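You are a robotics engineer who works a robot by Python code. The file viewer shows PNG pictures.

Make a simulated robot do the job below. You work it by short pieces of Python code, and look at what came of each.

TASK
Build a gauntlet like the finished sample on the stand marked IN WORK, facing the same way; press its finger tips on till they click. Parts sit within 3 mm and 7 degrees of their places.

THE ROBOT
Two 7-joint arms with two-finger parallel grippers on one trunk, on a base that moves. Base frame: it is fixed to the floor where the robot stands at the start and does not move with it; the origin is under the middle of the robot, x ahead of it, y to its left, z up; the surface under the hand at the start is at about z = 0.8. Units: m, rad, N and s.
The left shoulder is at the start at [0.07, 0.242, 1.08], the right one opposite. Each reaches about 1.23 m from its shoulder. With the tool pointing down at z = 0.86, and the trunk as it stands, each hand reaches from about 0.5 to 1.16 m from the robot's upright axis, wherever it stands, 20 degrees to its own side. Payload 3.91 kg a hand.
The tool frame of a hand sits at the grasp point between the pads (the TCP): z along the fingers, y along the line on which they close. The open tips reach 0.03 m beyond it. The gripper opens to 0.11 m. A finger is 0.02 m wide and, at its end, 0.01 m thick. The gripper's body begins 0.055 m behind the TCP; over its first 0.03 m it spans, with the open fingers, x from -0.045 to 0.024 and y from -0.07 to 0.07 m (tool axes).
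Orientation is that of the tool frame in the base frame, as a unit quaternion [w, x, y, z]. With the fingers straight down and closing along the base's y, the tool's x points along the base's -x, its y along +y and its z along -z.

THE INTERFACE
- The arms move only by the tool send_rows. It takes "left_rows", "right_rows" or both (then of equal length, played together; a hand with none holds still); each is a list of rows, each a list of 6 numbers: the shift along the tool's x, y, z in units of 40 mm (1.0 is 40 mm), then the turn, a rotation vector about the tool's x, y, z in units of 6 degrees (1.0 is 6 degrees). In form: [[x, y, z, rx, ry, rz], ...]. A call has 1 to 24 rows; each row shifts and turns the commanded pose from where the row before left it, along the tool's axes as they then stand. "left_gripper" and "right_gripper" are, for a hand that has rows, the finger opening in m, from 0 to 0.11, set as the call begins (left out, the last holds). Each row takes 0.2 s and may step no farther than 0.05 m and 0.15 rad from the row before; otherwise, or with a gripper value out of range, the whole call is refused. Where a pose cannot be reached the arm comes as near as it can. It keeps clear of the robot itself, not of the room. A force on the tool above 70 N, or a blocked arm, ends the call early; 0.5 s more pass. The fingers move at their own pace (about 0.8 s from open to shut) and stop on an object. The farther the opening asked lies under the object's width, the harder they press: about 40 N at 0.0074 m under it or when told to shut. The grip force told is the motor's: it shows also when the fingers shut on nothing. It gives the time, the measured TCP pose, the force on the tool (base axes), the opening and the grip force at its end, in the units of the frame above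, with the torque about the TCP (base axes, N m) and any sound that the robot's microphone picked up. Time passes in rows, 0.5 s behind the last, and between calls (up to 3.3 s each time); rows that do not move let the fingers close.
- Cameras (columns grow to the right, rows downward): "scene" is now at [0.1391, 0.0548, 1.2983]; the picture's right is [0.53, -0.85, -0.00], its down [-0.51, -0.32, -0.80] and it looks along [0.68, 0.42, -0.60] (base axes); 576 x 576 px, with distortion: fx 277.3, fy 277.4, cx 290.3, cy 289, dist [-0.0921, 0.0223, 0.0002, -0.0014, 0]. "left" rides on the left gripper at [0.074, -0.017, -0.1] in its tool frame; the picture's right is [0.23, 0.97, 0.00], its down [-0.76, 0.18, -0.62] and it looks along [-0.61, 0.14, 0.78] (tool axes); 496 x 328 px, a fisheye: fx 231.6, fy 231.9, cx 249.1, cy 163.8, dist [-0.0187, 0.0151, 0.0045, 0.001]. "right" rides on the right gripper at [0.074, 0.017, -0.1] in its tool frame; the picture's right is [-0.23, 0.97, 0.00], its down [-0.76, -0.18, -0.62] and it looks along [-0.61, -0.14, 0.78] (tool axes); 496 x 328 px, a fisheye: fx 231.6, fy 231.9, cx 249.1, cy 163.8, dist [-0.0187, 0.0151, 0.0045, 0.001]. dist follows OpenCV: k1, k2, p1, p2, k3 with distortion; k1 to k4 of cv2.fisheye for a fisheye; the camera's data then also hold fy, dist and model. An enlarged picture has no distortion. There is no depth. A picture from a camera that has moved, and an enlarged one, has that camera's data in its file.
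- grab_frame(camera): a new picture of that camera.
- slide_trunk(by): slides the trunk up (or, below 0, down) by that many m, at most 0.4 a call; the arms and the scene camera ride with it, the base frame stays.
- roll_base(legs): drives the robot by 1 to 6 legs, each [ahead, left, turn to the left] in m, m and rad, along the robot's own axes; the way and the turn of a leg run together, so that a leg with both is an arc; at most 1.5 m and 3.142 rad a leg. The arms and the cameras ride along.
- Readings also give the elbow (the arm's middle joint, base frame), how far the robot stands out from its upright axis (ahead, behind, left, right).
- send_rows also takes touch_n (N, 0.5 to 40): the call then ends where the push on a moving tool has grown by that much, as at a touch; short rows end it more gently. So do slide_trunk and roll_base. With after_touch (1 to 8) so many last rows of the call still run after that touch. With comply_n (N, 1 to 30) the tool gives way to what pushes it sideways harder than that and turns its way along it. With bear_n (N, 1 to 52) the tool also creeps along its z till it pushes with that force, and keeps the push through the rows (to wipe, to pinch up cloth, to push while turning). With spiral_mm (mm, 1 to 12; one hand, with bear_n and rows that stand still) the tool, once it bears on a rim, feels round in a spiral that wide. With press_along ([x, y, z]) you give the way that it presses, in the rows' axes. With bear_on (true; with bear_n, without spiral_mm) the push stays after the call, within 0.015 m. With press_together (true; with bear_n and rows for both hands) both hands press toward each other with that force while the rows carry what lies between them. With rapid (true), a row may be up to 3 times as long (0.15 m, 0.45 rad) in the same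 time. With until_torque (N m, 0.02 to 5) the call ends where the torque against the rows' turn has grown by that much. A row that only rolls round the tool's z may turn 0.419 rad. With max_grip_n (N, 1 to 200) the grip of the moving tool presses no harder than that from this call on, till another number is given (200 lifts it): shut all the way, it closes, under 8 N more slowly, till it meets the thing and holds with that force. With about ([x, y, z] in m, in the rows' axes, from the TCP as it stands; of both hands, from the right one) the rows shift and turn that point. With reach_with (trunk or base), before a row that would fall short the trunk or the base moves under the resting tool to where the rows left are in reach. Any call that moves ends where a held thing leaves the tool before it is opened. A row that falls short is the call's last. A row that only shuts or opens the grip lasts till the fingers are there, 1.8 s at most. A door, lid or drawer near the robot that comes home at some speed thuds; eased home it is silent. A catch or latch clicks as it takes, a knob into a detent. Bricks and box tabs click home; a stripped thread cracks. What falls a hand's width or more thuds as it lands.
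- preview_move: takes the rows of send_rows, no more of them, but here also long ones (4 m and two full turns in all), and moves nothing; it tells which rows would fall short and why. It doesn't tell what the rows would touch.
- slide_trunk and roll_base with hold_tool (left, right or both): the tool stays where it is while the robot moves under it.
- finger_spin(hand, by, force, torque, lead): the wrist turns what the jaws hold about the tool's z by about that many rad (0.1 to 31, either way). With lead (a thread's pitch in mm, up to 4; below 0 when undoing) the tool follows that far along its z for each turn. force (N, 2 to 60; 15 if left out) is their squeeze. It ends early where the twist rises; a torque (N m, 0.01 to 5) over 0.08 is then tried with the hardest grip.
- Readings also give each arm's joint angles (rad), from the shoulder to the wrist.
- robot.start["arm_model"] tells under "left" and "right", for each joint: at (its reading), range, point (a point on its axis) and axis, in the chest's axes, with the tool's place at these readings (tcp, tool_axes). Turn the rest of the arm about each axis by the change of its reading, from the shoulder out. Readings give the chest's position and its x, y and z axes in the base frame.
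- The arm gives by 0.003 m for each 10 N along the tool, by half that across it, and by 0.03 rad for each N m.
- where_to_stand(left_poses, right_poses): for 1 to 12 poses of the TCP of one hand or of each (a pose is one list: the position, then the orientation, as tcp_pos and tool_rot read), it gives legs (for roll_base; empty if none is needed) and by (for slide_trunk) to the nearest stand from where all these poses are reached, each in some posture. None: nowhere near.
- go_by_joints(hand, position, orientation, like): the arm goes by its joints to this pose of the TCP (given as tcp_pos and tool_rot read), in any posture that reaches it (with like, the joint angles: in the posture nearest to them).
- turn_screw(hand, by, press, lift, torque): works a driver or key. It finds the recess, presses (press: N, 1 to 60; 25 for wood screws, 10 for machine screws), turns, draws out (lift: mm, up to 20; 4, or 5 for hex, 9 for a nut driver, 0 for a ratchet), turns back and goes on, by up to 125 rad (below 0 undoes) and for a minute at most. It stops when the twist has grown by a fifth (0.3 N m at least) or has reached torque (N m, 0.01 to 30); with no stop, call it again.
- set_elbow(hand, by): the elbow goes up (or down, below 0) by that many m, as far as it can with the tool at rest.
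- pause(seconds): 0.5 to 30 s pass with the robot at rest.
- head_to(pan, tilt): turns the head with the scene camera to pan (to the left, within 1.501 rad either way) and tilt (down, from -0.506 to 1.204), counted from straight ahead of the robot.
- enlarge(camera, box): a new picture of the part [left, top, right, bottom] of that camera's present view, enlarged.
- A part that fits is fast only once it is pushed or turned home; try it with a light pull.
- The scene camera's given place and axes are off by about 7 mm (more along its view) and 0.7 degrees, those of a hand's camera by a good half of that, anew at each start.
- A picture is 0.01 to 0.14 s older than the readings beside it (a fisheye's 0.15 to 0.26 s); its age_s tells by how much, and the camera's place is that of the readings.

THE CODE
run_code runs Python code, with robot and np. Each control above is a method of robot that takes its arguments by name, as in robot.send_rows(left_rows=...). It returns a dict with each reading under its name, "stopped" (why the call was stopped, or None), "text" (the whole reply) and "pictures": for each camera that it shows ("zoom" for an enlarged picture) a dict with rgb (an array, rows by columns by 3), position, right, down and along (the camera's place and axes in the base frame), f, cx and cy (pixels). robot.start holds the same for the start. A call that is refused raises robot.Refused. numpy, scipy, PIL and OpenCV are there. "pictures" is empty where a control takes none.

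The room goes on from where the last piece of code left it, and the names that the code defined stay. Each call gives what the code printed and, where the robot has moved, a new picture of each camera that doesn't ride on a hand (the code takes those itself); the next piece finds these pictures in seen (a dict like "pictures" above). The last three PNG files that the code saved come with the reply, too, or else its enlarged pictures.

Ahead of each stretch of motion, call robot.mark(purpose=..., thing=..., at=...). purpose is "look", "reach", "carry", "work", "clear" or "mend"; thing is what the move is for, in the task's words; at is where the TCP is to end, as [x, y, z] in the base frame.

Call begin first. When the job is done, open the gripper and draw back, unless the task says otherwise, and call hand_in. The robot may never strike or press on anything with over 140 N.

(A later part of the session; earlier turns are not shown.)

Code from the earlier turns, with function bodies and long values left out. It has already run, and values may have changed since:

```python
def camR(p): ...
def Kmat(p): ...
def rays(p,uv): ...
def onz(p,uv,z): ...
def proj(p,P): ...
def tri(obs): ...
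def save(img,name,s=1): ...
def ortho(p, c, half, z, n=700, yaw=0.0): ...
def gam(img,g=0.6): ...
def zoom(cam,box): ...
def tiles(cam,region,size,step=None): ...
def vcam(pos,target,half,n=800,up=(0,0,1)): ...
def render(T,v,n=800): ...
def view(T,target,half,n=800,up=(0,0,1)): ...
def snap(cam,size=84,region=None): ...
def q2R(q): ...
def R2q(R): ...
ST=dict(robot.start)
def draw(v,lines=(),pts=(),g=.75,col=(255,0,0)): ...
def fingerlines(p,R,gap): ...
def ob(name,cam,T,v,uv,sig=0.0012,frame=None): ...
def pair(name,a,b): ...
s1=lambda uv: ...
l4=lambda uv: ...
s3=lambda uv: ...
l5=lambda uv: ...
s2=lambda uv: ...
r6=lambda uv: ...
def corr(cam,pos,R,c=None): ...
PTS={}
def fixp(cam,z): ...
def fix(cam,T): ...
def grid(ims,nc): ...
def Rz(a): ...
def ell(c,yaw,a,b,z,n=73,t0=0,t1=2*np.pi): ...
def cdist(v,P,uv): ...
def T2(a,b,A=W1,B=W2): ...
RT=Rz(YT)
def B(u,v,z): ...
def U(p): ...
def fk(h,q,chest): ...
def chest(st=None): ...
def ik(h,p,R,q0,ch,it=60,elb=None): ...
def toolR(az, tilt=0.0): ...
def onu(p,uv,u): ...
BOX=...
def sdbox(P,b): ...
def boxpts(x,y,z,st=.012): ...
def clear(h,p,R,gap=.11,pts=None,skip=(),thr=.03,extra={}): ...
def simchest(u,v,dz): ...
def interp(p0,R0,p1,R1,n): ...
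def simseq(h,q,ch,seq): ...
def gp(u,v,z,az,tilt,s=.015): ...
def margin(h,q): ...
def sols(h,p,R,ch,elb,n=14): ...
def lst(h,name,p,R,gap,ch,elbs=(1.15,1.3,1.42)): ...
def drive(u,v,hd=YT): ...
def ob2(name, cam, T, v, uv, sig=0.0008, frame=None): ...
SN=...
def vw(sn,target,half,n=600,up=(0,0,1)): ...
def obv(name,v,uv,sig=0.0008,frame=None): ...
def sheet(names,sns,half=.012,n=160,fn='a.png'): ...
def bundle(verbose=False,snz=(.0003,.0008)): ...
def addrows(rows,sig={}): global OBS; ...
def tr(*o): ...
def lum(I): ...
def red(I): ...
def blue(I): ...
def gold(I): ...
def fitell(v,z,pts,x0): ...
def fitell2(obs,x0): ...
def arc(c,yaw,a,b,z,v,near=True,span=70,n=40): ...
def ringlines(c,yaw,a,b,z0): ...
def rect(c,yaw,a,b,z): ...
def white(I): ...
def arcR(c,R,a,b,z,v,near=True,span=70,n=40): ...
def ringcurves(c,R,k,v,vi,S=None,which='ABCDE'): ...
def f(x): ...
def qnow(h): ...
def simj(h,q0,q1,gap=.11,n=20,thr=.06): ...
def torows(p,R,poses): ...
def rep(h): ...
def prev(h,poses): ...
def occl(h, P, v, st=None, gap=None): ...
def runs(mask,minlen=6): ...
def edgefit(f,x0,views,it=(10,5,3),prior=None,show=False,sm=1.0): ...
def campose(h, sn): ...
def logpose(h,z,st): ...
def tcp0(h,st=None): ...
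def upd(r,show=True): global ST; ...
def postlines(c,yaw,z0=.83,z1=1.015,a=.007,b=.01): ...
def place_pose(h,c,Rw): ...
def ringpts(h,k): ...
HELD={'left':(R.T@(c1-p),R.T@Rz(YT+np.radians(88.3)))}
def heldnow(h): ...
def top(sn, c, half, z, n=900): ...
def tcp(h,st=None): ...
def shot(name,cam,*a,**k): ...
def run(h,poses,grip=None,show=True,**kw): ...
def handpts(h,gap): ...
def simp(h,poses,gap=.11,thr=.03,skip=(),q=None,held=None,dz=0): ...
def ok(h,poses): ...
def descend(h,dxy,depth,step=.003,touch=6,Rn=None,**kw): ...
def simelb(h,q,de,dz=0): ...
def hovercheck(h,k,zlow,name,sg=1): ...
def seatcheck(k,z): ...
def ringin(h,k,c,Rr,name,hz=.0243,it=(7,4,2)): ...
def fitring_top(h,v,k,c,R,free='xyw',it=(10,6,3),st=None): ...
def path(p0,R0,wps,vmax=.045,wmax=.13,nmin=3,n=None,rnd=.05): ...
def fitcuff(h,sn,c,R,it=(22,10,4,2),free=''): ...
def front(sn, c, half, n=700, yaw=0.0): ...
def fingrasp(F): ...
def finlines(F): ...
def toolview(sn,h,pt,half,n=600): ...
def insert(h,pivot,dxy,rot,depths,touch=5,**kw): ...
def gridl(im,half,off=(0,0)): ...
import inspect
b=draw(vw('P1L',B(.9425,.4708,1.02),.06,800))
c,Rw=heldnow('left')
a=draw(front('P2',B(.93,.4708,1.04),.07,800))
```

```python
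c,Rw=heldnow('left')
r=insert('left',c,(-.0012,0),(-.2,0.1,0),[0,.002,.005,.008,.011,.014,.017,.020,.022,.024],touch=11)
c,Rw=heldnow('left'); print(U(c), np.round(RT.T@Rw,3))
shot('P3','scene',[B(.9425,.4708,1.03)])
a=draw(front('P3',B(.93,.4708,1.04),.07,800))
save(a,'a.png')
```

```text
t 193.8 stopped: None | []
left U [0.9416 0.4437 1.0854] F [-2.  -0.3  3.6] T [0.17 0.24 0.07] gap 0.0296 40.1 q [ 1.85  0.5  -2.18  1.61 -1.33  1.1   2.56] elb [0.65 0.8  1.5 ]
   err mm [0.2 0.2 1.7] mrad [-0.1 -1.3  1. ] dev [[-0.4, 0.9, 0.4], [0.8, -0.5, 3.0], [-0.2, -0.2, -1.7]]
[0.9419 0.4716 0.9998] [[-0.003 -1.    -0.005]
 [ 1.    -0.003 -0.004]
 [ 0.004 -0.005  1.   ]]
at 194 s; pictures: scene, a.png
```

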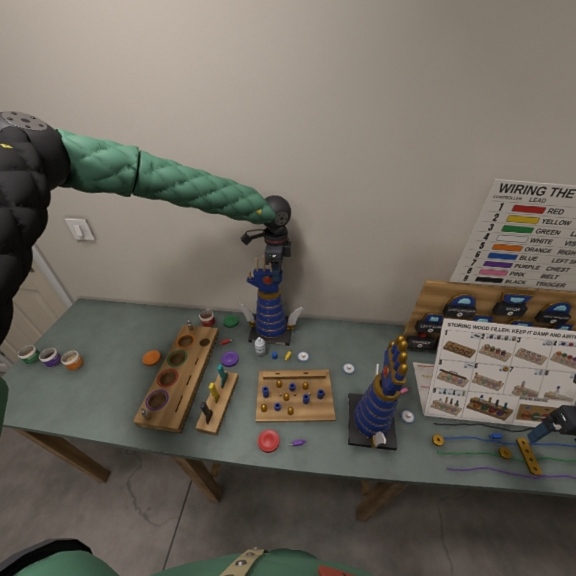

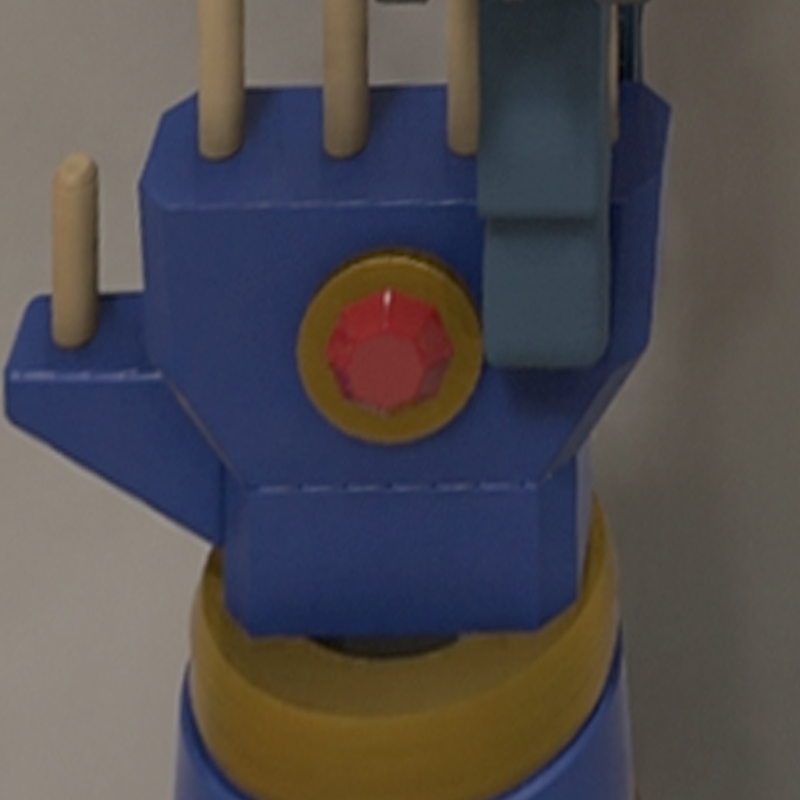

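```python
print({k:(np.round(U(v),4) if np.ndim(v)==1 else v) for k,v in PTS.items()})
print(list(SN.keys()))
shot('T3','scene',[B(.67,.29,.82),B(.67,.36,.82),B(.67,.43,.82),B(.72,.33,.82),B(.72,.41,.82),B(.63,.3,.82),B(.63,.42,.82)])
v=top('T3',B(.68,.355,0),.135,.83,1400)
save(draw(v),'a.png')
```

```text
{'blk': array([0.9028, 0.8005, 0.8306]), 'bolt': array([0.8871, 0.7607, 0.8821]), 'h1': array([ 0.5898, -0.2968,  0.8051]), 'h2': array([ 0.5678, -0.2965,  0.8047]), 'h3': array([ 0.5458, -0.2962,  0.8044]), 'h4': array([ 0.5236, -0.2957,  0.8051]), 'hole': array([0.8331, 0.6903, 0.83  ]), 'kblk': array([0.728 , 0.5458, 0.8242]), 'mp1': array([0.6896, 0.3147, 0.8154]), 'mp2': array([0.6841, 0.3582, 0.8155]), 'nut': array([ 0.5571, -0.228 ,  0.8128]), 'pegI': array([0.8354, 0.0356, 0.9208]), 'pegM': array([0.821 , 0.0524, 0.9307]), 'pegP': array([0.7927, 0.086 , 0.9104]), 'pegR': array([0.8073, 0.0693, 0.9208]), 'plugb': array([ 0.6064, -0.2562,  0.8022]), 'plugg': array([ 0.5636, -0.4733,  0.8023]), 'rivL1': array([0.6289, 0.8449, 0.8174]), 'rivL2': array([0.9133, 0.8311, 0.8174]), 'sampFLb': array([0.5539, 0.1997, 0.7984]), 'scr0': array([ 0.0363,  0.0361, -0.0626]), 'scr1': array([ 0.0295,  0.0162, -0.0627]), 'scr2': array([ 0.0133, -0.0314, -0.0629]), 'scr3': array([ 0.0064, -0.0508, -0.0628]), 'seg2a': array([0.7044, 0.3681, 0.825 ]), 'seg3a': array([0.6861, 0.2812, 0.8352]), 'seg3b': array([0.6661, 0.3237, 0.8349]), 'sl1': array([0.7403, 0.6909, 0.8299]), 'sl2': array([0.7657, 0.6893, 0.8299]), 'sl3': array([0.6644, 0.6913, 0.8299]), 'sl4': array([0.7017, 0.6912, 0.8297]), 'sl5': array([0.6288, 0.6915, 0.8299]), 'tip0': array([0.0092, 0.0553, 0.0299]), 'tip1': array([0.0279, 0.0486, 0.0298]), 'tip2': array([-0.0273, -0.0489,  0.0304]), 'tip3': array([-0.0089, -0.0554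,  0.03  ]), 'trayFR': array([0.6188, 0.2338, 0.8047]), 'stFRb': array([0.8768, 0.3965, 0.7984]), 'stBLt': array([1.0057, 0.5459, 0.8125]), 'stpostFR': array([0.9356, 0.4612, 0.8227]), 'stlabR': array([0.8761, 0.4112, 0.7996]), 'postTop': array([0.9424, 0.4709, 1.0243]), 'pegT': array([0.8524, 0.0153, 0.8694])}
['T0', 'T0b', 'T1', 'L0', 'R0', 'L1', 'R1', 'L2', 'T2', 'L3', 'T3', 'L4', 'L5', 'L6', 'T4', 'L7', 'T5', 'T6', 'L8', 'T7', 'L9', 'L10', 'L11', 'T8', 'T9', 'R2', 'L12', 'R3', 'R4', 'R5', 'Tx', 'R6', 'R7', 'R8', 'L13', 'L14', 'L15', 'L16', 'L17', 'L18', 'L19', 'T10', 'L20', 'L21', 'L22', 'L23', 'L24', 'L25', 'L26', 'L27', 'P1', 'P1L', 'P2', 'P3']
at 194 s; pictures: a.png
```

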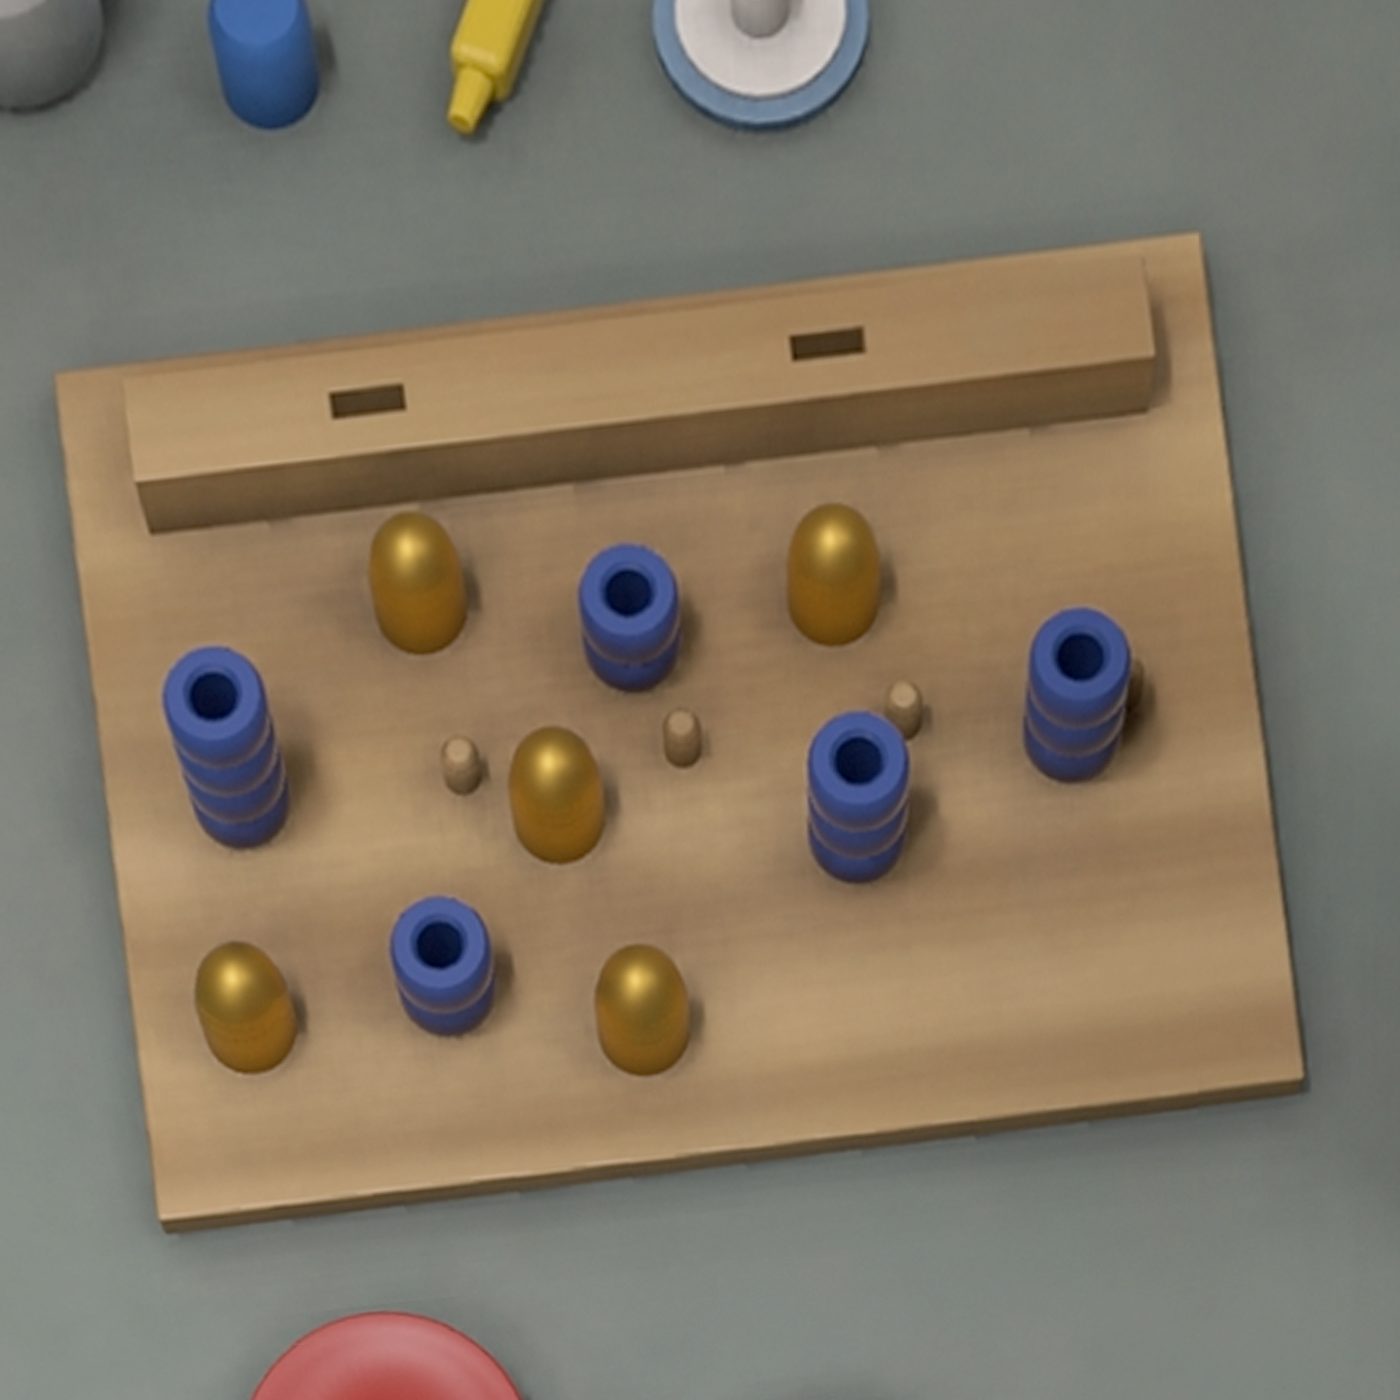

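```python
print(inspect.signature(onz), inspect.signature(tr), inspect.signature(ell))
TUB={'4':((213,695),.845),'2a':((628,592),.825),'2b':((440,945),.825),'3a':((1079,656),.835),'3b':((857,761),.835)}
TIP={'t1':(421,609),'t2':(833,600),'t3':(559,818),'t4':(251,1029),'t5':(644,1031)}
PC={}
for k,(uv,z) in TUB.items(): PC[k]=onz(v,uv,z); print(k,np.round(U(PC[k]),4))
for k,uv in TIP.items(): PC[k]=onz(v,uv,.805); print(k,np.round(U(PC[k]),4))
def cyl(c,z0,z1,r=.0088):
    return [np.array([[c[0]+r*np.cos(a),c[1]+r*np.sin(a),z] for a in np.linspace(0,2*np.pi,33)]) for z in (z0,z1)]
L=[]
for k in TUB: L+=cyl(PC[k],.805,PC[k][2])
for k in TIP: L+=cyl(PC[k],.805,.822)
ims=[draw(top('T3',B(.67,.365,0),.11,.82,900),L),draw(top('L19',B(.67,.365,0),.11,.82,900),L)]
save(np.hstack(ims),'a.png')
shot('S5','scene',[B(.627,.131,1.1),B(.627,.131,1.04)])
save(np.hstack([draw(vw('S5',B(.63,.131,1.1),.075,900)),draw(vw('T0',B(.63,.131,1.1),.075,900))]),'b.png')
```

```text
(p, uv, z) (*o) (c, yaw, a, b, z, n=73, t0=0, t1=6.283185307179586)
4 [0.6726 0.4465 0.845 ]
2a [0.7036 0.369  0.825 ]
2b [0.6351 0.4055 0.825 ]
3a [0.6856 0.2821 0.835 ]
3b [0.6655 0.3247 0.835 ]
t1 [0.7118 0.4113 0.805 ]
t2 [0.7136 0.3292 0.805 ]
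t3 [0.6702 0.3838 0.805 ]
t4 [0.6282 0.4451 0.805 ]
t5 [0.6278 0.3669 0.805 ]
at 194 s; pictures: a.png, b.png
```

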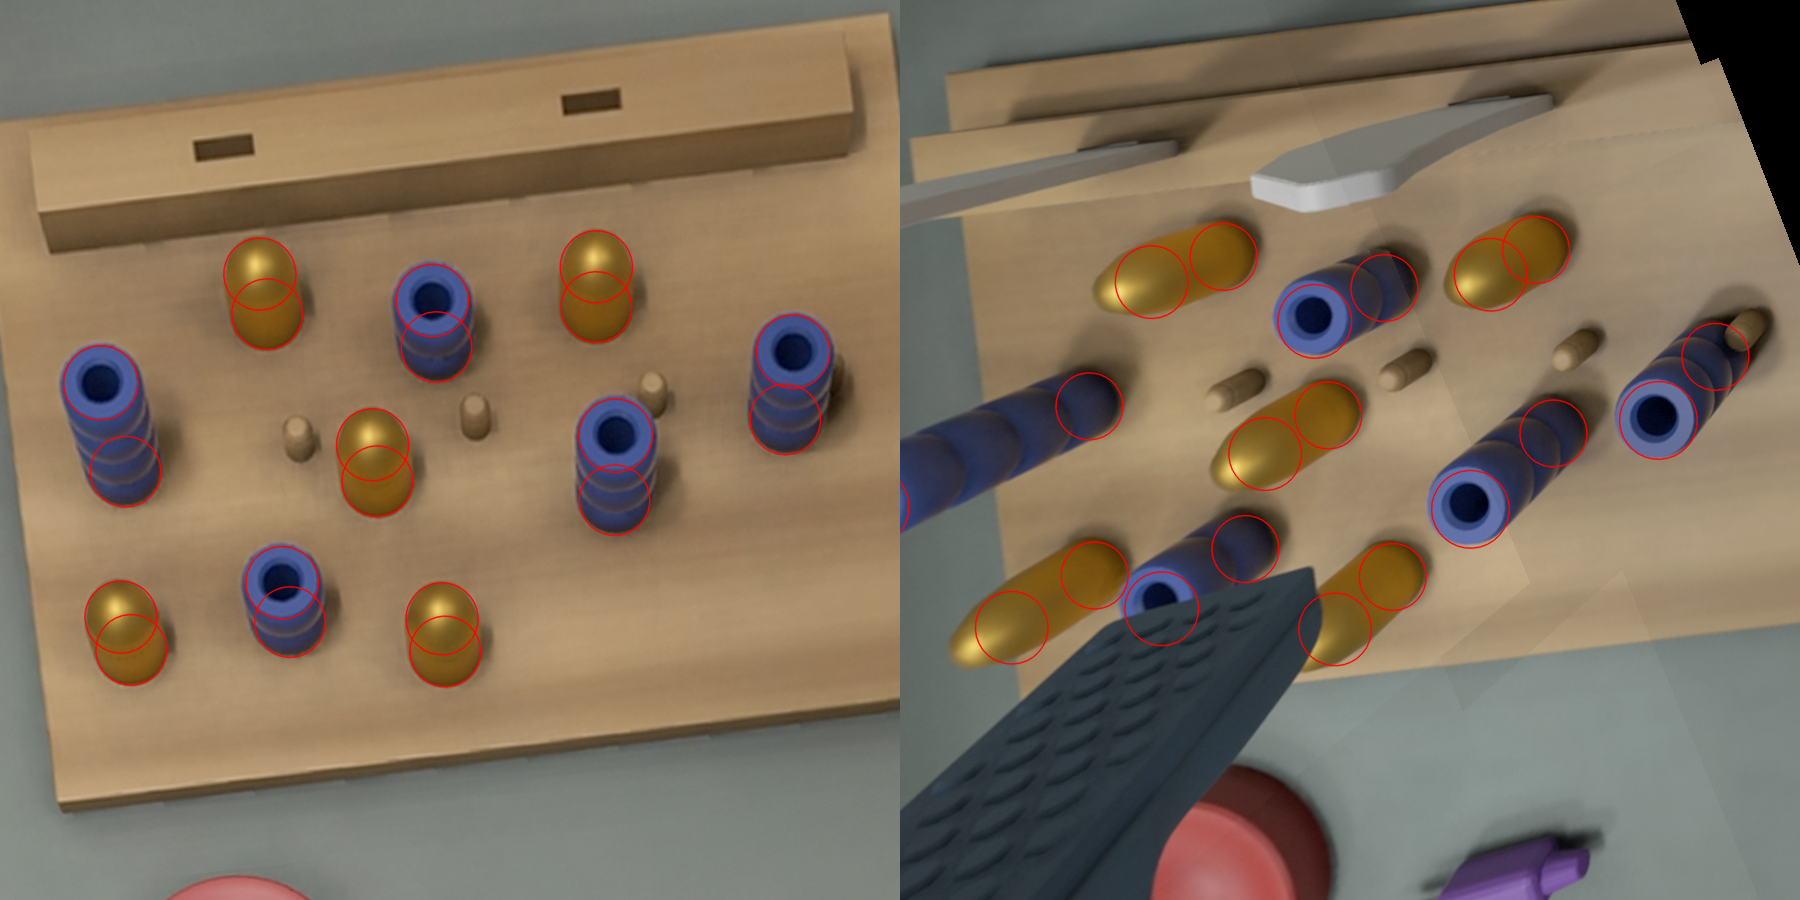

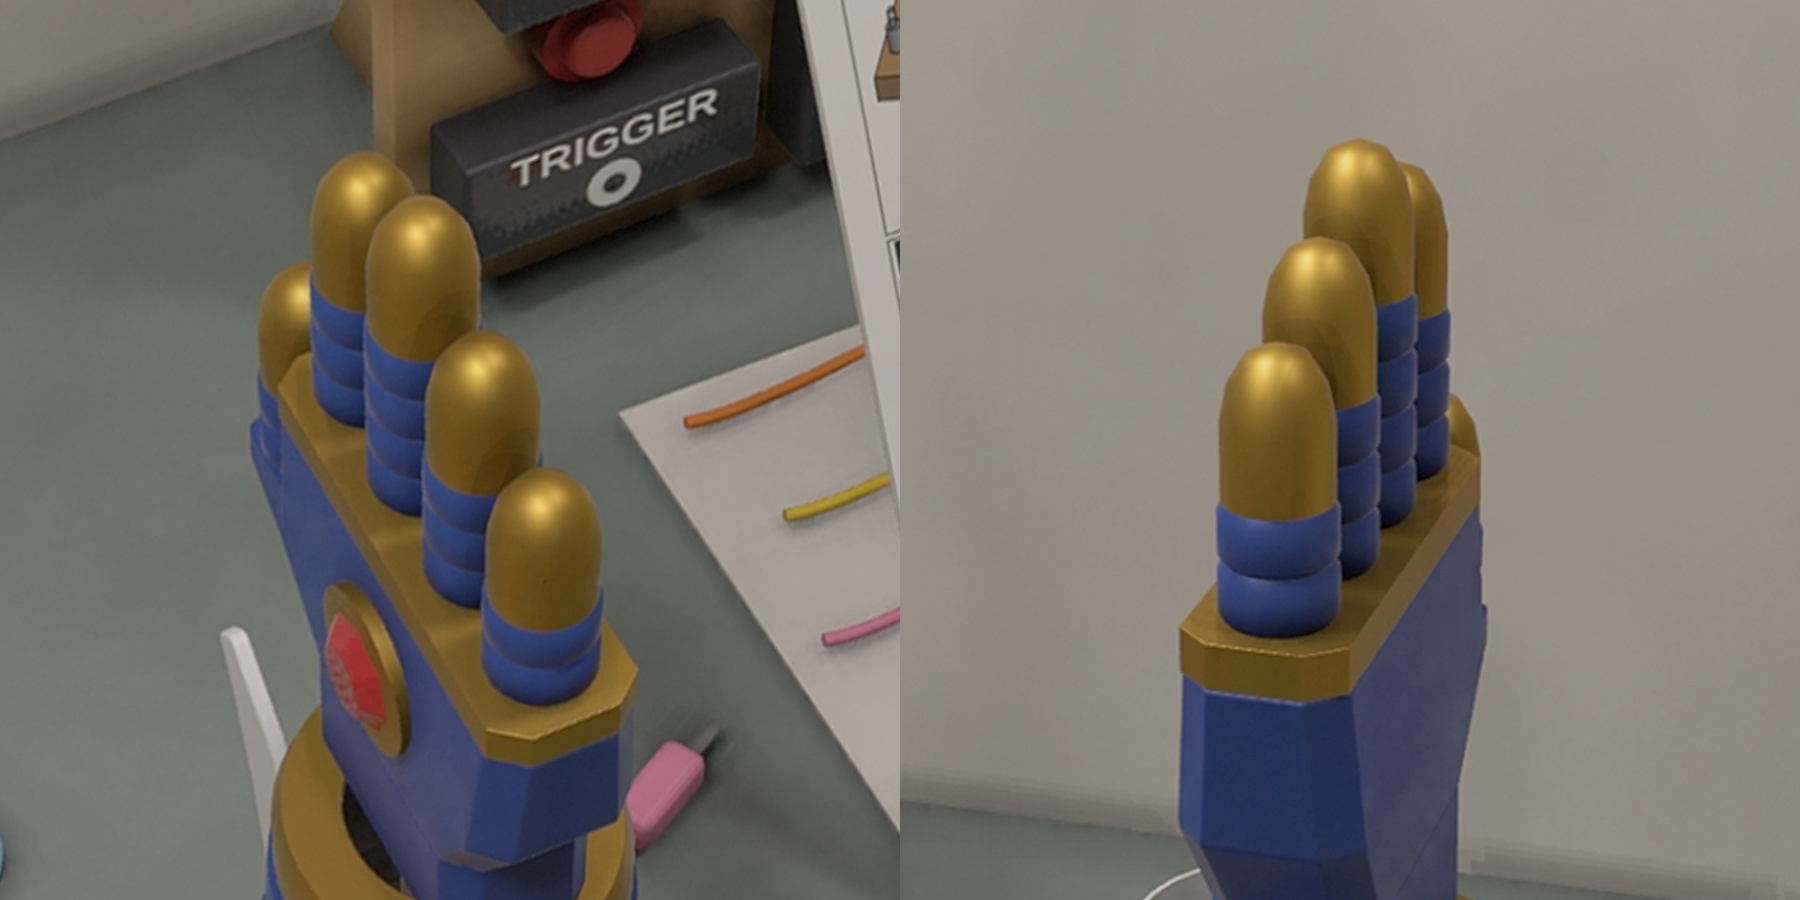

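```python
for k in PC: PC[k]=PC[k]+B(.0004,0,0)
BOX['palm']=(.922,.956,.425,.516,1.0,1.076); BOX['thumb']=(.930,.954,.516,.543,1.02,1.072); BOX['pegs']=(.937,.946,.434,.509,1.076,1.133)
BOX['tray']=(0.6,0.78,0.22,0.475,0.8,0.846)
p,R=tcp('left'); u=U(p); c=U(PC['2b'])
P=path(p,R,[(B(u[0],u[1],1.19),R),(B(.74,.42,1.10),None),(B(c[0],c[1],.95),toolR(90)),(B(c[0],c[1],.885),toolR(90))],rnd=.025)
print(np.round([U(a[0]) for a in P[:8]],3))
q=simp('left',P,gap=.046,skip=('palm','pegs'))
print(ok('left',P))
```

```text
[[0.942 0.444 1.1  ]
 [0.942 0.444 1.128]
 [0.941 0.444 1.171]
 [0.907 0.44  1.174]
 [0.868 0.435 1.157]
 [0.829 0.43  1.14 ]
 [0.79  0.426 1.122]
 [0.751 0.421 1.104]]
15 rows; q [ 0.91  0.72 -1.49  2.12 -2.18  1.51  2.96] margin 0.02 q6min 0.99 elb [0.52 0.89 1.13] {'body-wall': (28, 0), 'IK': (np.float64(0.003), 11), 'fing-tray': (9, 14)}
True
at 194 s; pictures: scene
```

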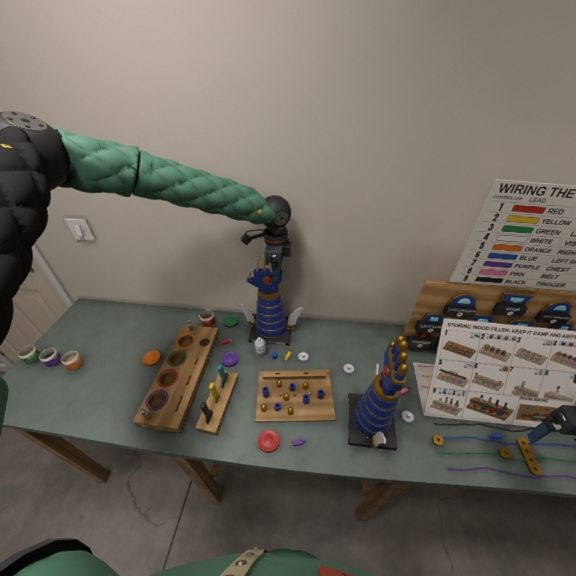

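```python
v=top('T3',B(.68,.355,0),.135,.83,1400)
BP=[onz(v,uv,.805) for uv in[(463,776),(683,750),(904,722),(1128,695)]]; print([np.round(U(b),4) for b in BP])
RAIL=[U(onz(v,uv,.805)) for uv in[(152,532),(1147,410)]]; print(RAIL)
def fclear(k,az,left,gap=.030):
    c=U(PC[k])[:2]; a=np.radians(az); ex=np.array([np.cos(a),np.sin(a)]); ey=np.array([-ex[1],ex[0]]); d=9
    for o,r in[(U(PC[j])[:2],.009) for j in left if j!=k]+[(U(b)[:2],.004) for b in BP]:
        x=abs((o-c)@ex)-.0105; y=abs(abs((o-c)@ey)-gap/2-.006)-.006
        d=min(d,np.hypot(max(x,0),max(y,0))-r)
    t=RAIL[1][:2]-RAIL[0][:2]; t/=np.linalg.norm(t); n=np.array([-t[1],t[0]]); n*=np.sign(n[0])
    return min(d,(RAIL[0][:2]-c)@n-abs(ex@n)*.0105-abs(ey@n)*(gap/2+.012))
AZ=[-30,-15,0,15,30,45,60,75,90]; print('   ',AZ)
for k in PC: print(k,[round(fclear(k,a,list(PC))*1000) for a in AZ])
p,R=tcp('left'); u=U(p); c=U(PC['2b'])
for az in(60,45,30,0):
    P=path(p,R,[(B(u[0],u[1],1.19),R),(B(.74,.42,1.10),None),(B(c[0],c[1],.95),toolR(az)),(B(c[0],c[1],.84),toolR(az))],rnd=.025)
    print(az,end=' '); q=simp('left',P,gap=.046,skip=('palm','pegs','tray'))
    P2=path(*P[-1],[(B(c[0],c[1],.92),toolR(az)),(B(.80,.52,1.16),None),(B(.9415,.53,1.17),toolR(90)),(B(.9415,.53,1.08),toolR(90))],rnd=.04)
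    print('   back',end=' '); simp('left',P2,gap=.02,skip=('tray',),q=q)
save(np.zeros((8,8,3),np.uint8),'a.png')
```

```text
[array([0.6786, 0.4029, 0.805 ]), array([0.6837, 0.3591, 0.805 ]), array([0.6893, 0.3151, 0.805 ]), array([0.6947, 0.2705, 0.805 ])]
[array([0.7271, 0.4648, 0.805 ]), array([0.7514, 0.2667, 0.805 ])]
    [-30, -15, 0, 15, 30, 45, 60, 75, 90]
4 [14, 11, 13, 13, 11, 13, 8, 7, 8]
2a [-2, 3, 4, 5, 2, -1, 0, 0, -4]
2b [1, 2, 3, 2, 2, 4, 5, 4, 5]
3a [0, 2, -1, -3, -3, -3, -2, 0, 2]
3b [8, 7, 6, 6, 1, -4, -4, -4, -4]
t1 [-3, 1, 6, 5, 1, -4, -7, -8, -7]
t2 [0, 4, 4, 5, 3, 4, 2, 1, 0]
t3 [-4, -4, -4, -4, -3, -4, 0, 0, -1]
t4 [7, 2, 4, 4, 2, 5, 8, 7, 8]
t5 [1, 3, 3, 2, 6, 13, 16, 10, 8]
60 16 rows; q [ 1.59  0.45 -2.39  2.06 -2.01  0.86  2.81] margin 0.18 q6min 0.86 elb [0.67 0.77 1.37] {'body-wall': (28, 0), 'fing-table': (10, 15)}
   back 16 rows; q [ 1.88  0.59 -2.26  1.61 -1.3   1.06  2.42] margin 0.18 q6min 0.87 elb [0.62 0.84 1.5 ] {'fing-table': (24, 0), 'fing-pegs': (10, 12), 'fing-palm': (4, 14), 'fing-thumb': (-2, 14), 'body-wall': (28, 13), 'body-pegs': (2, 15)}
45 16 rows; q [ 1.58  0.46 -2.38  2.06 -2.01  0.86  2.54] margin 0.18 q6min 0.86 elb [0.67 0.77 1.37] {'body-wall': (28, 0), 'fing-table': (10, 15)}
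   back 16 rows; q [ 1.87  0.6  -2.25  1.61 -1.3   1.07  2.42] margin 0.19 q6min 0.87 elb [0.62 0.84 1.5 ] {'fing-table': (24, 0), 'fing-pegs': (10, 12), 'fing-palm': (4, 14), 'fing-thumb': (-2, 14), 'body-wall': (28, 13), 'body-pegs': (2, 15)}
30 16 rows; q [ 1.58  0.46 -2.38  2.06 -2.02  0.87  2.28] margin 0.19 q6min 0.87 elb [0.67 0.78 1.36] {'body-wall': (28, 0), 'fing-table': (10, 15)}
   back 16 rows; q [ 1.86  0.6  -2.24  1.61 -1.31  1.07  2.43] margin 0.19 q6min 0.88 elb [0.62 0.84 1.5 ] {'fing-table': (24, 0), 'fing-pegs': (10, 12), 'fing-palm': (4, 14), 'fing-thumb': (-2, 14), 'body-wall': (28, 13), 'body-pegs': (2, 15)}
0 19 rows; q [ 1.57  0.47 -2.37  2.06 -2.02  0.88  1.75] margin 0.2 q6min 0.88 elb [0.67 0.78 1.36] {'body-wall': (28, 0), 'fing-table': (10, 18)}
   back 18 rows; q [ 1.85  0.61 -2.22  1.61 -1.33  1.09  2.43] margin 0.2 q6min 0.89 elb [0.62 0.84 1.49] {'fing-table': (25, 0), 'fing-pegs': (10, 14), 'fing-palm': (4, 16), 'fing-thumb': (-2, 16), 'body-wall': (28, 15), 'body-pegs': (2, 17)}
at 194 s; pictures: a.png
```

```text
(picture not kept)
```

```python
p,R=tcp('left'); u=U(p); c=U(PC['2b'])
robot.mark(purpose='clear',thing='palm',at=list(map(float,B(u[0],u[1],1.18))))
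run('left',[(p,R)],grip=.042); HELD['left']=None
p,R=tcp('left'); u=U(p)
P=path(p,R,[(B(u[0],u[1],1.195),R),(B(.74,.42,1.10),None),(B(c[0],c[1],.95),toolR(55)),(B(c[0],c[1],.878),toolR(55))],rnd=.025)
simp('left',P,gap=.042,skip=('tray',)); assert ok('left',P)
robot.mark(purpose='reach',thing='thumb finger tube',at=list(map(float,P[-1][0])))
r=run('left',P)
shot('G1','left',[PC['2b']])
shot('Q1','scene',[B(.9425,.4708,1.03),B(.9425,.4708,1.1),B(.9425,.52,1.06)])
L=cyl(PC['2b'],.805,.825)
a=draw(top('G1',PC['2b'],.04,.825,800),L+cyl(PC['2b'],.825,.825,.004))
b=draw(front('Q1',B(.9415,.48,1.06),.085,800))
save(np.hstack([a,b]),'a.png')
```

```text
t 194.9 stopped: None | []
left U [0.9418 0.4433 1.0863] F [ 0.6  0.4 -0.9] T [-0.02  0.03  0.  ] gap 0.0415 0.1 q [ 1.85  0.5  -2.18  1.61 -1.33  1.1   2.56] elb [0.65 0.8  1.5 ]
   err mm [ 0.2 -0.5  1. ] mrad [0.8 0.4 0.6] dev [[-0.9, -0.1, 0.6], [1.2, -0.9, 1.4], [-0.2, 0.5, -1.0]]
15 rows; q [ 1.64  0.47 -2.37  2.11 -1.97  0.88  2.71] margin 0.19 q6min 0.88 elb [0.67 0.78 1.4 ] {'fing-palm': (1, 0), 'fing-pegs': (16, 0), 'body-wall': (28, 0), 'body-pegs': (23, 0)}
t 198.3 stopped: None | []
left U [0.6368 0.4076 0.8726] F [ 0.3 -0.   0.3] T [-0.01 -0.01 -0.02] gap 0.0415 0.1 q [ 1.41  0.62 -2.1   2.11 -2.06  1.13  2.6 ] elb [0.62 0.85 1.3 ]
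   err mm [ 1.3  2.  -5.4] mrad [-0.  -9.5 -3.5] dev [[-0.1, 0.6, 0.3], [0.1, -0.6, -0.3]]
at 198 s; pictures: scene, a.png
```

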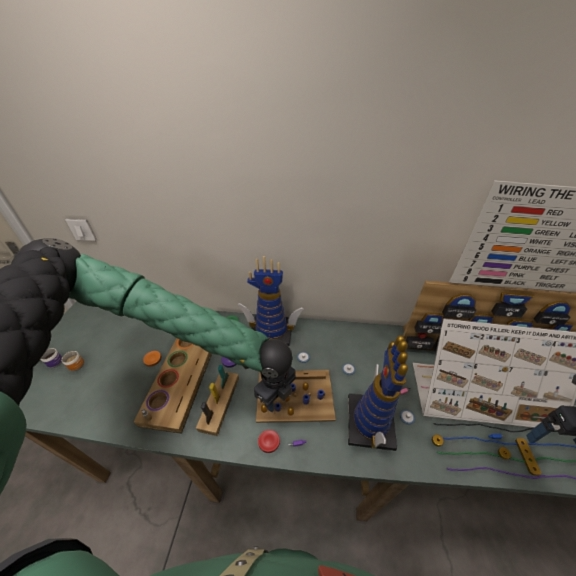

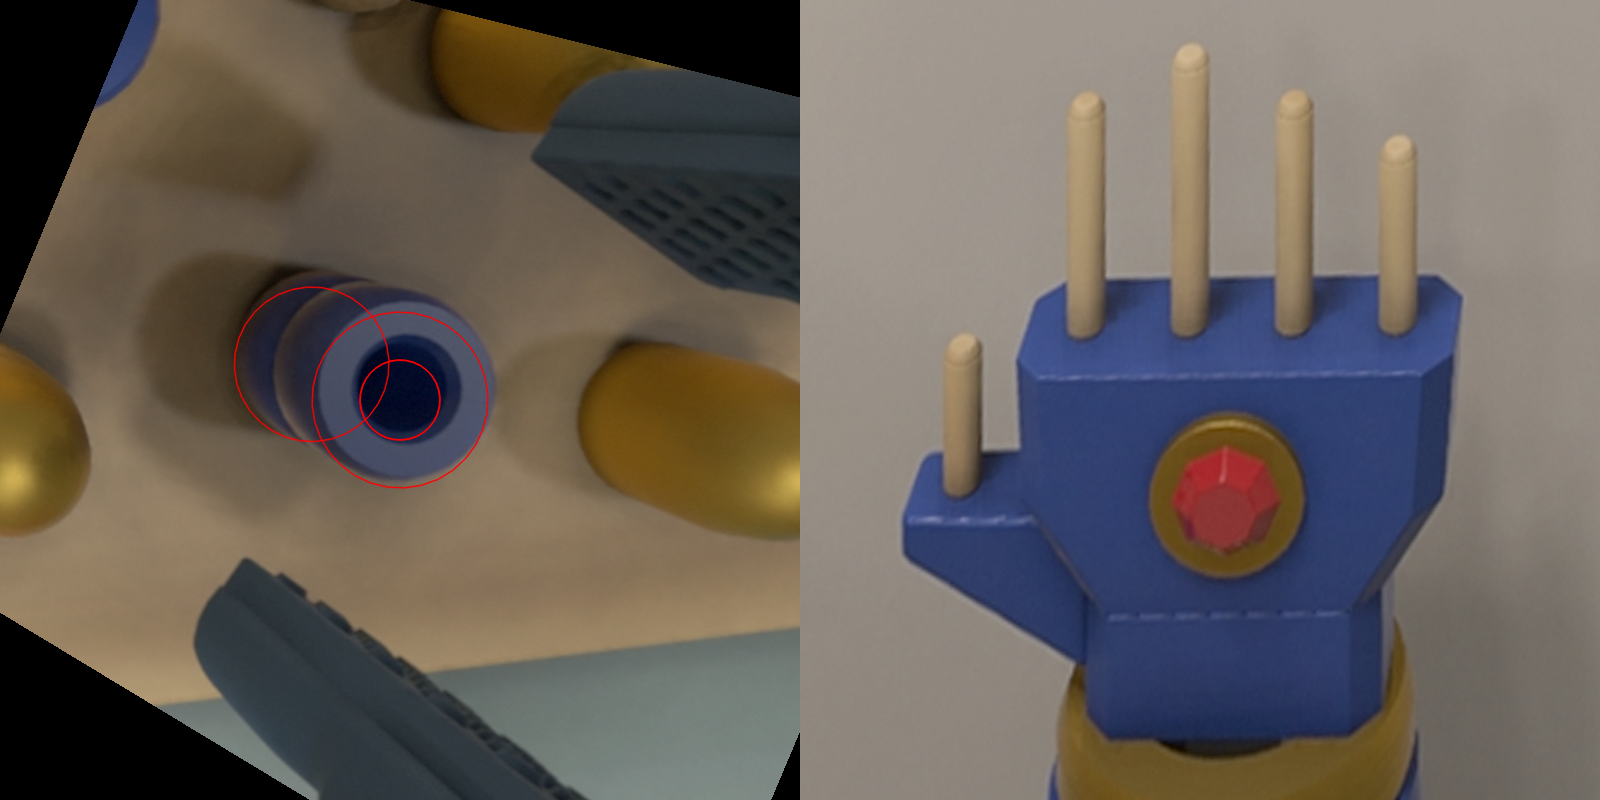

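```python
p,R=tcp('left')
shot('Q2','scene',[p,p-R[:,2]*.07,p-R[:,2]*.13])
def boxl(p,R,x0,x1,y0,y1,z0,z1):
    f=lambda z:p+np.array([[x0,y0,z],[x1,y0,z],[x1,y1,z],[x0,y1,z],[x0,y0,z]])@R.T
    return [f(z0),f(z1)]
a=draw(vw('Q2',p-R[:,2]*.05,.11,900),fingerlines(p,R,.0415)+boxl(p,R,-.045,.024,-.07,.07,-.055,-.085))
pr,Rr=tcp('right'); shot('Q3','scene',[pr,pr-Rr[:,2]*.07,pr-Rr[:,2]*.13])
b=draw(vw('Q3',pr-Rr[:,2]*.05,.11,900),fingerlines(pr,Rr,.106)+boxl(pr,Rr,-.045,.024,-.07,.07,-.055,-.085))
save(np.hstack([a,b]),'a.png')
```

```text
at 198 s; pictures: a.png
```

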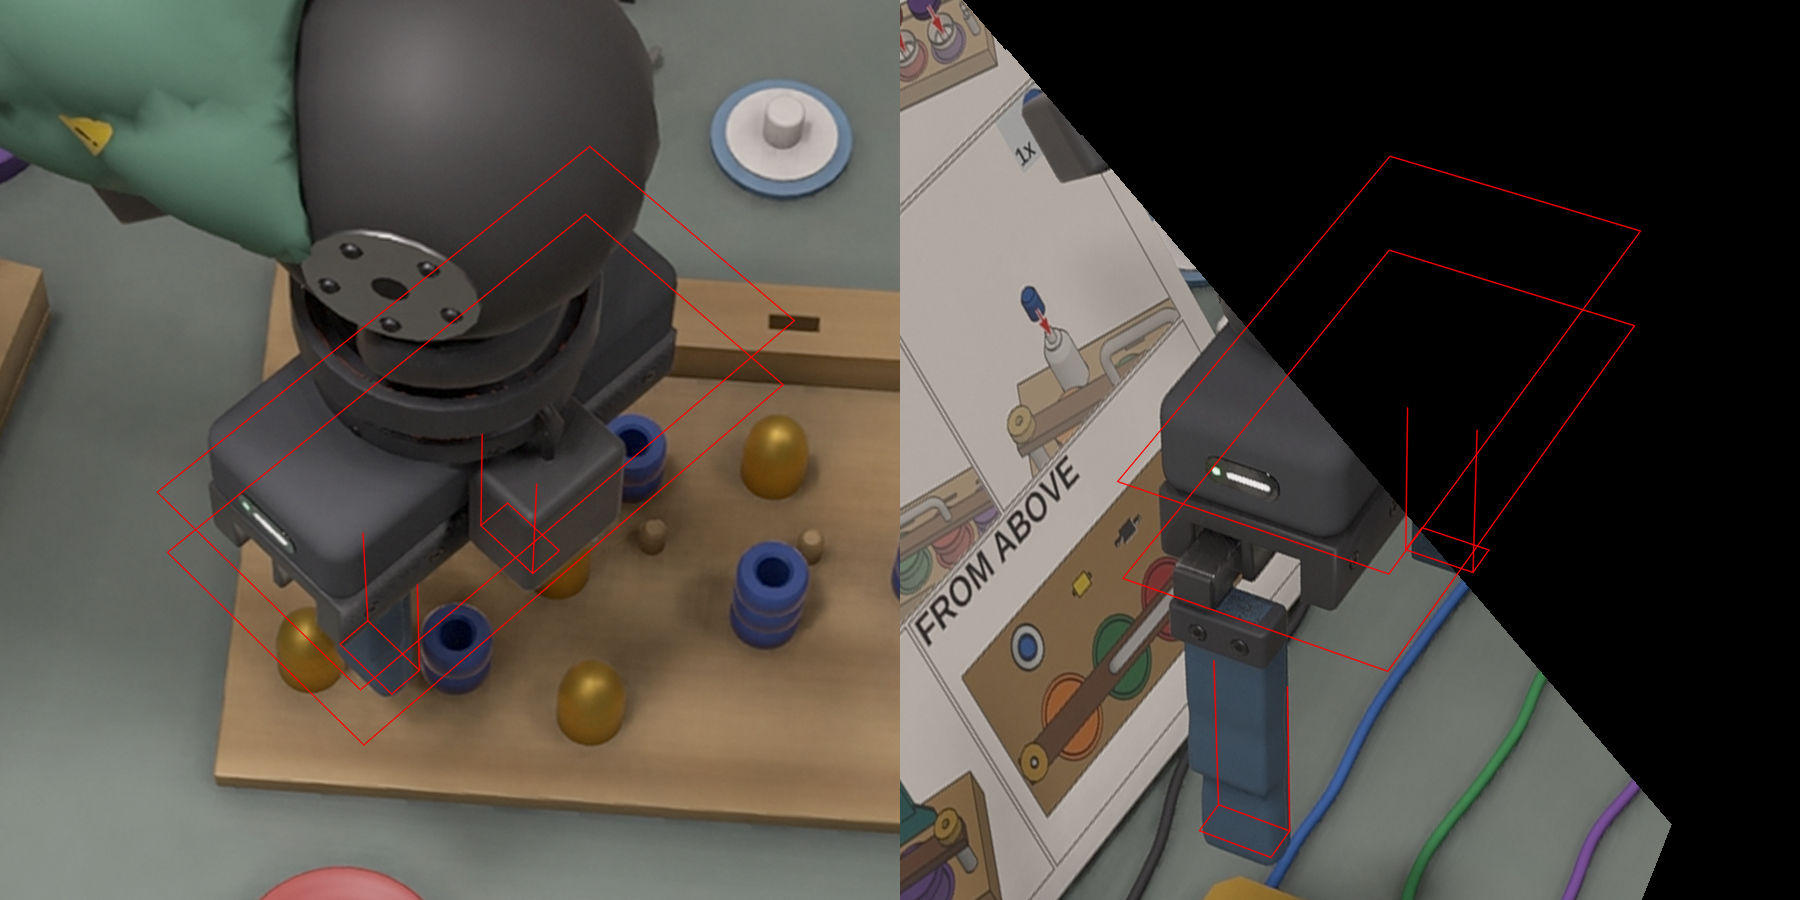

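```python
v=top('G1',PC['2b'],.04,.825,800); PC['2b']=onz(v,(406,390),.825); c=U(PC['2b']); print(c)
p,R=tcp('left'); g,Rg=gp(c[0],c[1],.815,55,-12,.020)
m,_=gp(c[0],c[1],.832,55,-12,.020)
P=path(p,R,[(m,Rg),(g,Rg)],vmax=.012,rnd=.005); print(len(P))
simp('left',P,gap=.03,skip=('tray',))
robot.mark(purpose='reach',thing='thumb finger tube',at=list(map(float,g)))
r=run('left',P,grip=.030)
def gview(name,k,ztop,s=.02):
    p,R=tcp('left'); shot(name,'left',[np.array([PC[k][0],PC[k][1],ztop-.005])])
    v=top(name,PC[k],.03,ztop,750)
    return v,draw(v,cyl(PC[k],.805,ztop,.009)+cyl(PC[k],ztop,ztop,.0055)+fingerlines(p,R,ST['left_finger_gap']))
v,a=gview('G2','2b',.825); save(a,'a.png')
p,R=tcp('left'); print('tube in tool',np.round(R.T@(B(c[0],c[1],.815)-p)*1000,1))
```

```text
[0.6365 0.4049 0.825 ]
6
6 rows; q [ 1.34  0.67 -2.08  2.01 -1.9   0.92  2.38] margin 0.42 q6min 0.92 elb [0.6  0.87 1.27] {'fing-table': (3, 5), 'cam-knives': (26, 5)}
t 199.7 stopped: None | []
left U [0.6393 0.4069 0.8393] F [-0.3  0.9  9.6] T [ 0.11  0.05 -0.02] gap 0.0296 0.1 q [ 1.33  0.68 -2.06  2.03 -1.91  0.95  2.39] elb [0.6  0.88 1.27]
   err mm [ 0.5 -1.4  4.7] mrad [-2.7  0.5 -3.2] dev [[-0.2, -0.2, -0.3], [0.2, 0.2, 0.3]]
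tube in tool [ 1.9 -1.2 24.5]
at 200 s; pictures: scene, a.png
```

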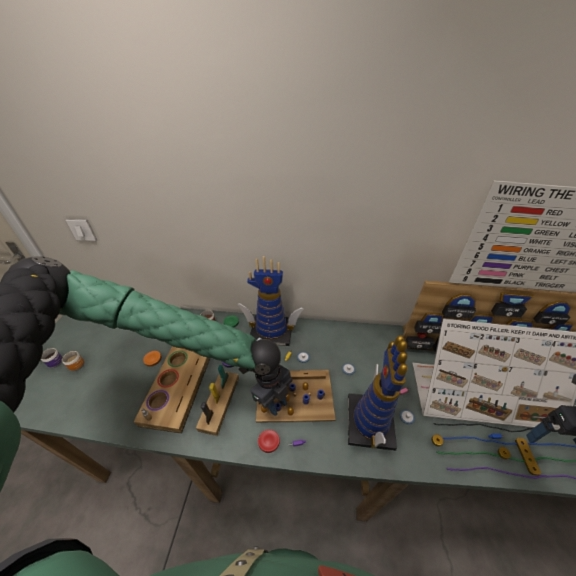

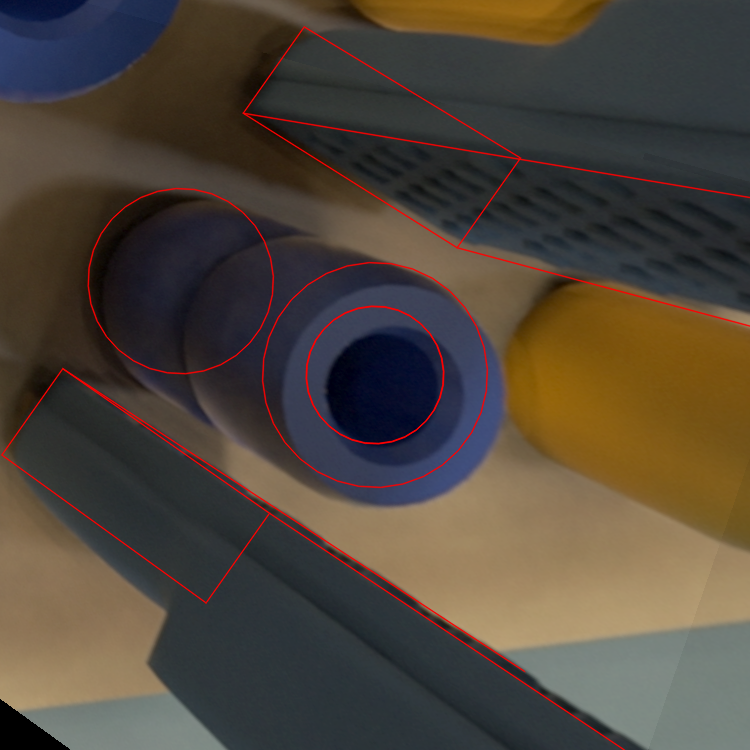

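```python
p,R=tcp('left'); g=p+R[:,1]*-.0018+[0,0,.005]
r=run('left',[(g,R),(g,R),(g,R),(g,R),(g,R)],grip=0,max_grip_n=25)
v,a=gview('G3','2b',.826); save(a,'a.png')
```

```text
t 200.8 stopped: None | []
left U [0.6378 0.4082 0.8429] F [ 0.8 -0.3  0. ] T [-0.01  0.01  0.02] gap 0.0179 21.9 q [ 1.35  0.68 -2.06  2.04 -1.9   0.95  2.4 ] elb [0.6  0.88 1.27]
   err mm [-0.   0.2 -1.4] mrad [ 0.4  1.1 -0.2] dev [[-0.4, 0.4, -1.5], [0.4, -0.0, -1.4], [0.0, -0.2, 1.4]]
at 201 s; pictures: scene, a.png
```

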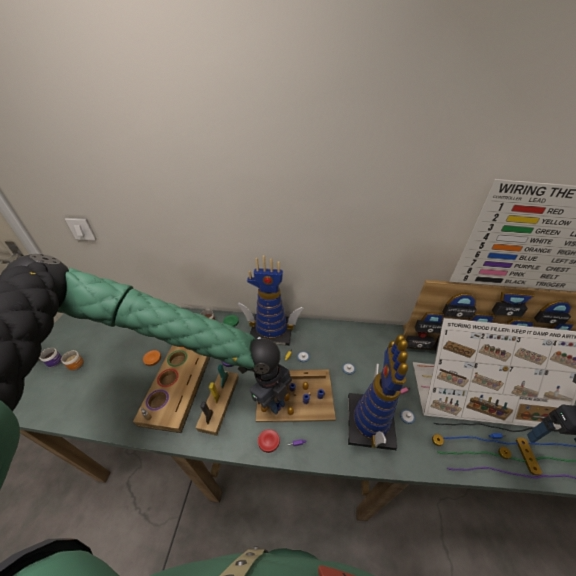

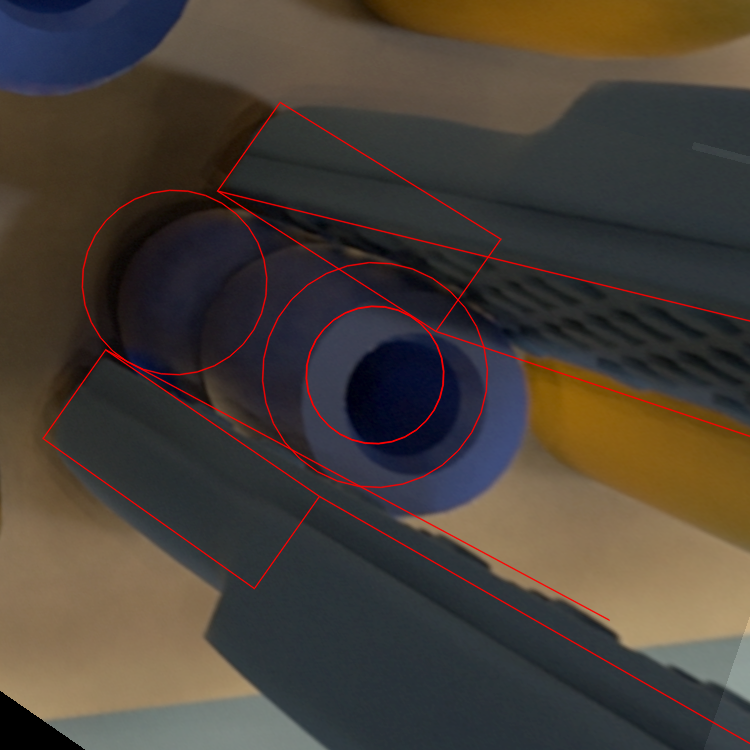

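```python
p,R=tcp('left'); t=onz(v,(414,405),.8293); bot=t-[0,0,.02]
print(np.round(R.T@(t-p)*1000,1),np.round(R.T@(bot-p)*1000,1))
o=R.T@(bot-p); o[1]=0
# held frame: z up, x along the tool's azimuth
def setheld(h,o,az):
    p,R=tcp(h); HELD[h]=(np.array(o),R.T@(RT@Rz(np.radians(az))))
setheld('left',o,55)
ST['pose_left']=(p-[0,0,.0014],R); p,R=tcp('left')
vq=front('Q1',B(.9415,.48,1.06),.085,800)
PEG={k:onu(vq,uv,.9415) for k,uv in dict(T=(163.5,343),I=(287.5,101),M=(391,53),R=(495,99),P=(599,144)).items()}
for k in PEG: print(k,np.round(U(PEG[k]),4))
def carry(h,tgt,up=.05,az=90,side=0.):
    p,R=tcp(h); g,Rg=place_pose(h,tgt,RT@Rz(np.radians(az))); u=U(p); gu=U(g)
    return path(p,R,[(p+[0,0,up],R),(B(.82,(u[1]+2*gu[1])/3+side,gu[2]+.025),None),(B(gu[0]-.02,gu[1],gu[2]+.03),Rg),(g,Rg)],rnd=.03)
P=carry('left',PEG['T']+[0,0,.012])
simp('left',P,gap=.018,skip=('tray',)); assert ok('left',P); print(np.round([U(a[0]) for a in P],3))
```

```text
[-1.1 -0.  14.1] [ 3.2 -0.  33.7]
T [1.0645 0.1855 1.072 ]
I [1.0557 0.1606 1.1234]
M [1.0483 0.1399 1.1336]
R [1.041  0.1191 1.1239]
P [1.0336 0.0982 1.1143]
17 rows; q [ 1.56  0.11 -1.73  0.98 -1.34  1.26  2.4 ] margin 0.4 q6min 0.95 elb [0.72 0.58 1.37] {'fing-table': (25, 0), 'body-wall': (-86, 15), 'wrist-wall': (-85, 16), 'fing-wall': (-62, 16), 'cam-wall': (-44, 16), 'neck-wall': (-76, 16), 'fore-wall': (-78, 16)}
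[[0.638 0.408 0.856]
 [0.64  0.406 0.885]
 [0.659 0.391 0.921]
 [0.682 0.373 0.953]
 [0.705 0.354 0.985]
 [0.729 0.336 1.017]
 [0.752 0.317 1.049]
 [0.775 0.298 1.081]
 [0.798 0.28  1.113]
 [0.827 0.261 1.139]
 [0.867 0.247 1.144]
 [0.909 0.233 1.145]
 [0.95  0.22  1.145]
 [0.992 0.207 1.146]
 [1.034 0.193 1.145]
 [1.056 0.189 1.13 ]
 [1.064 0.189 1.118]]
at 201 s; pictures: scene
```

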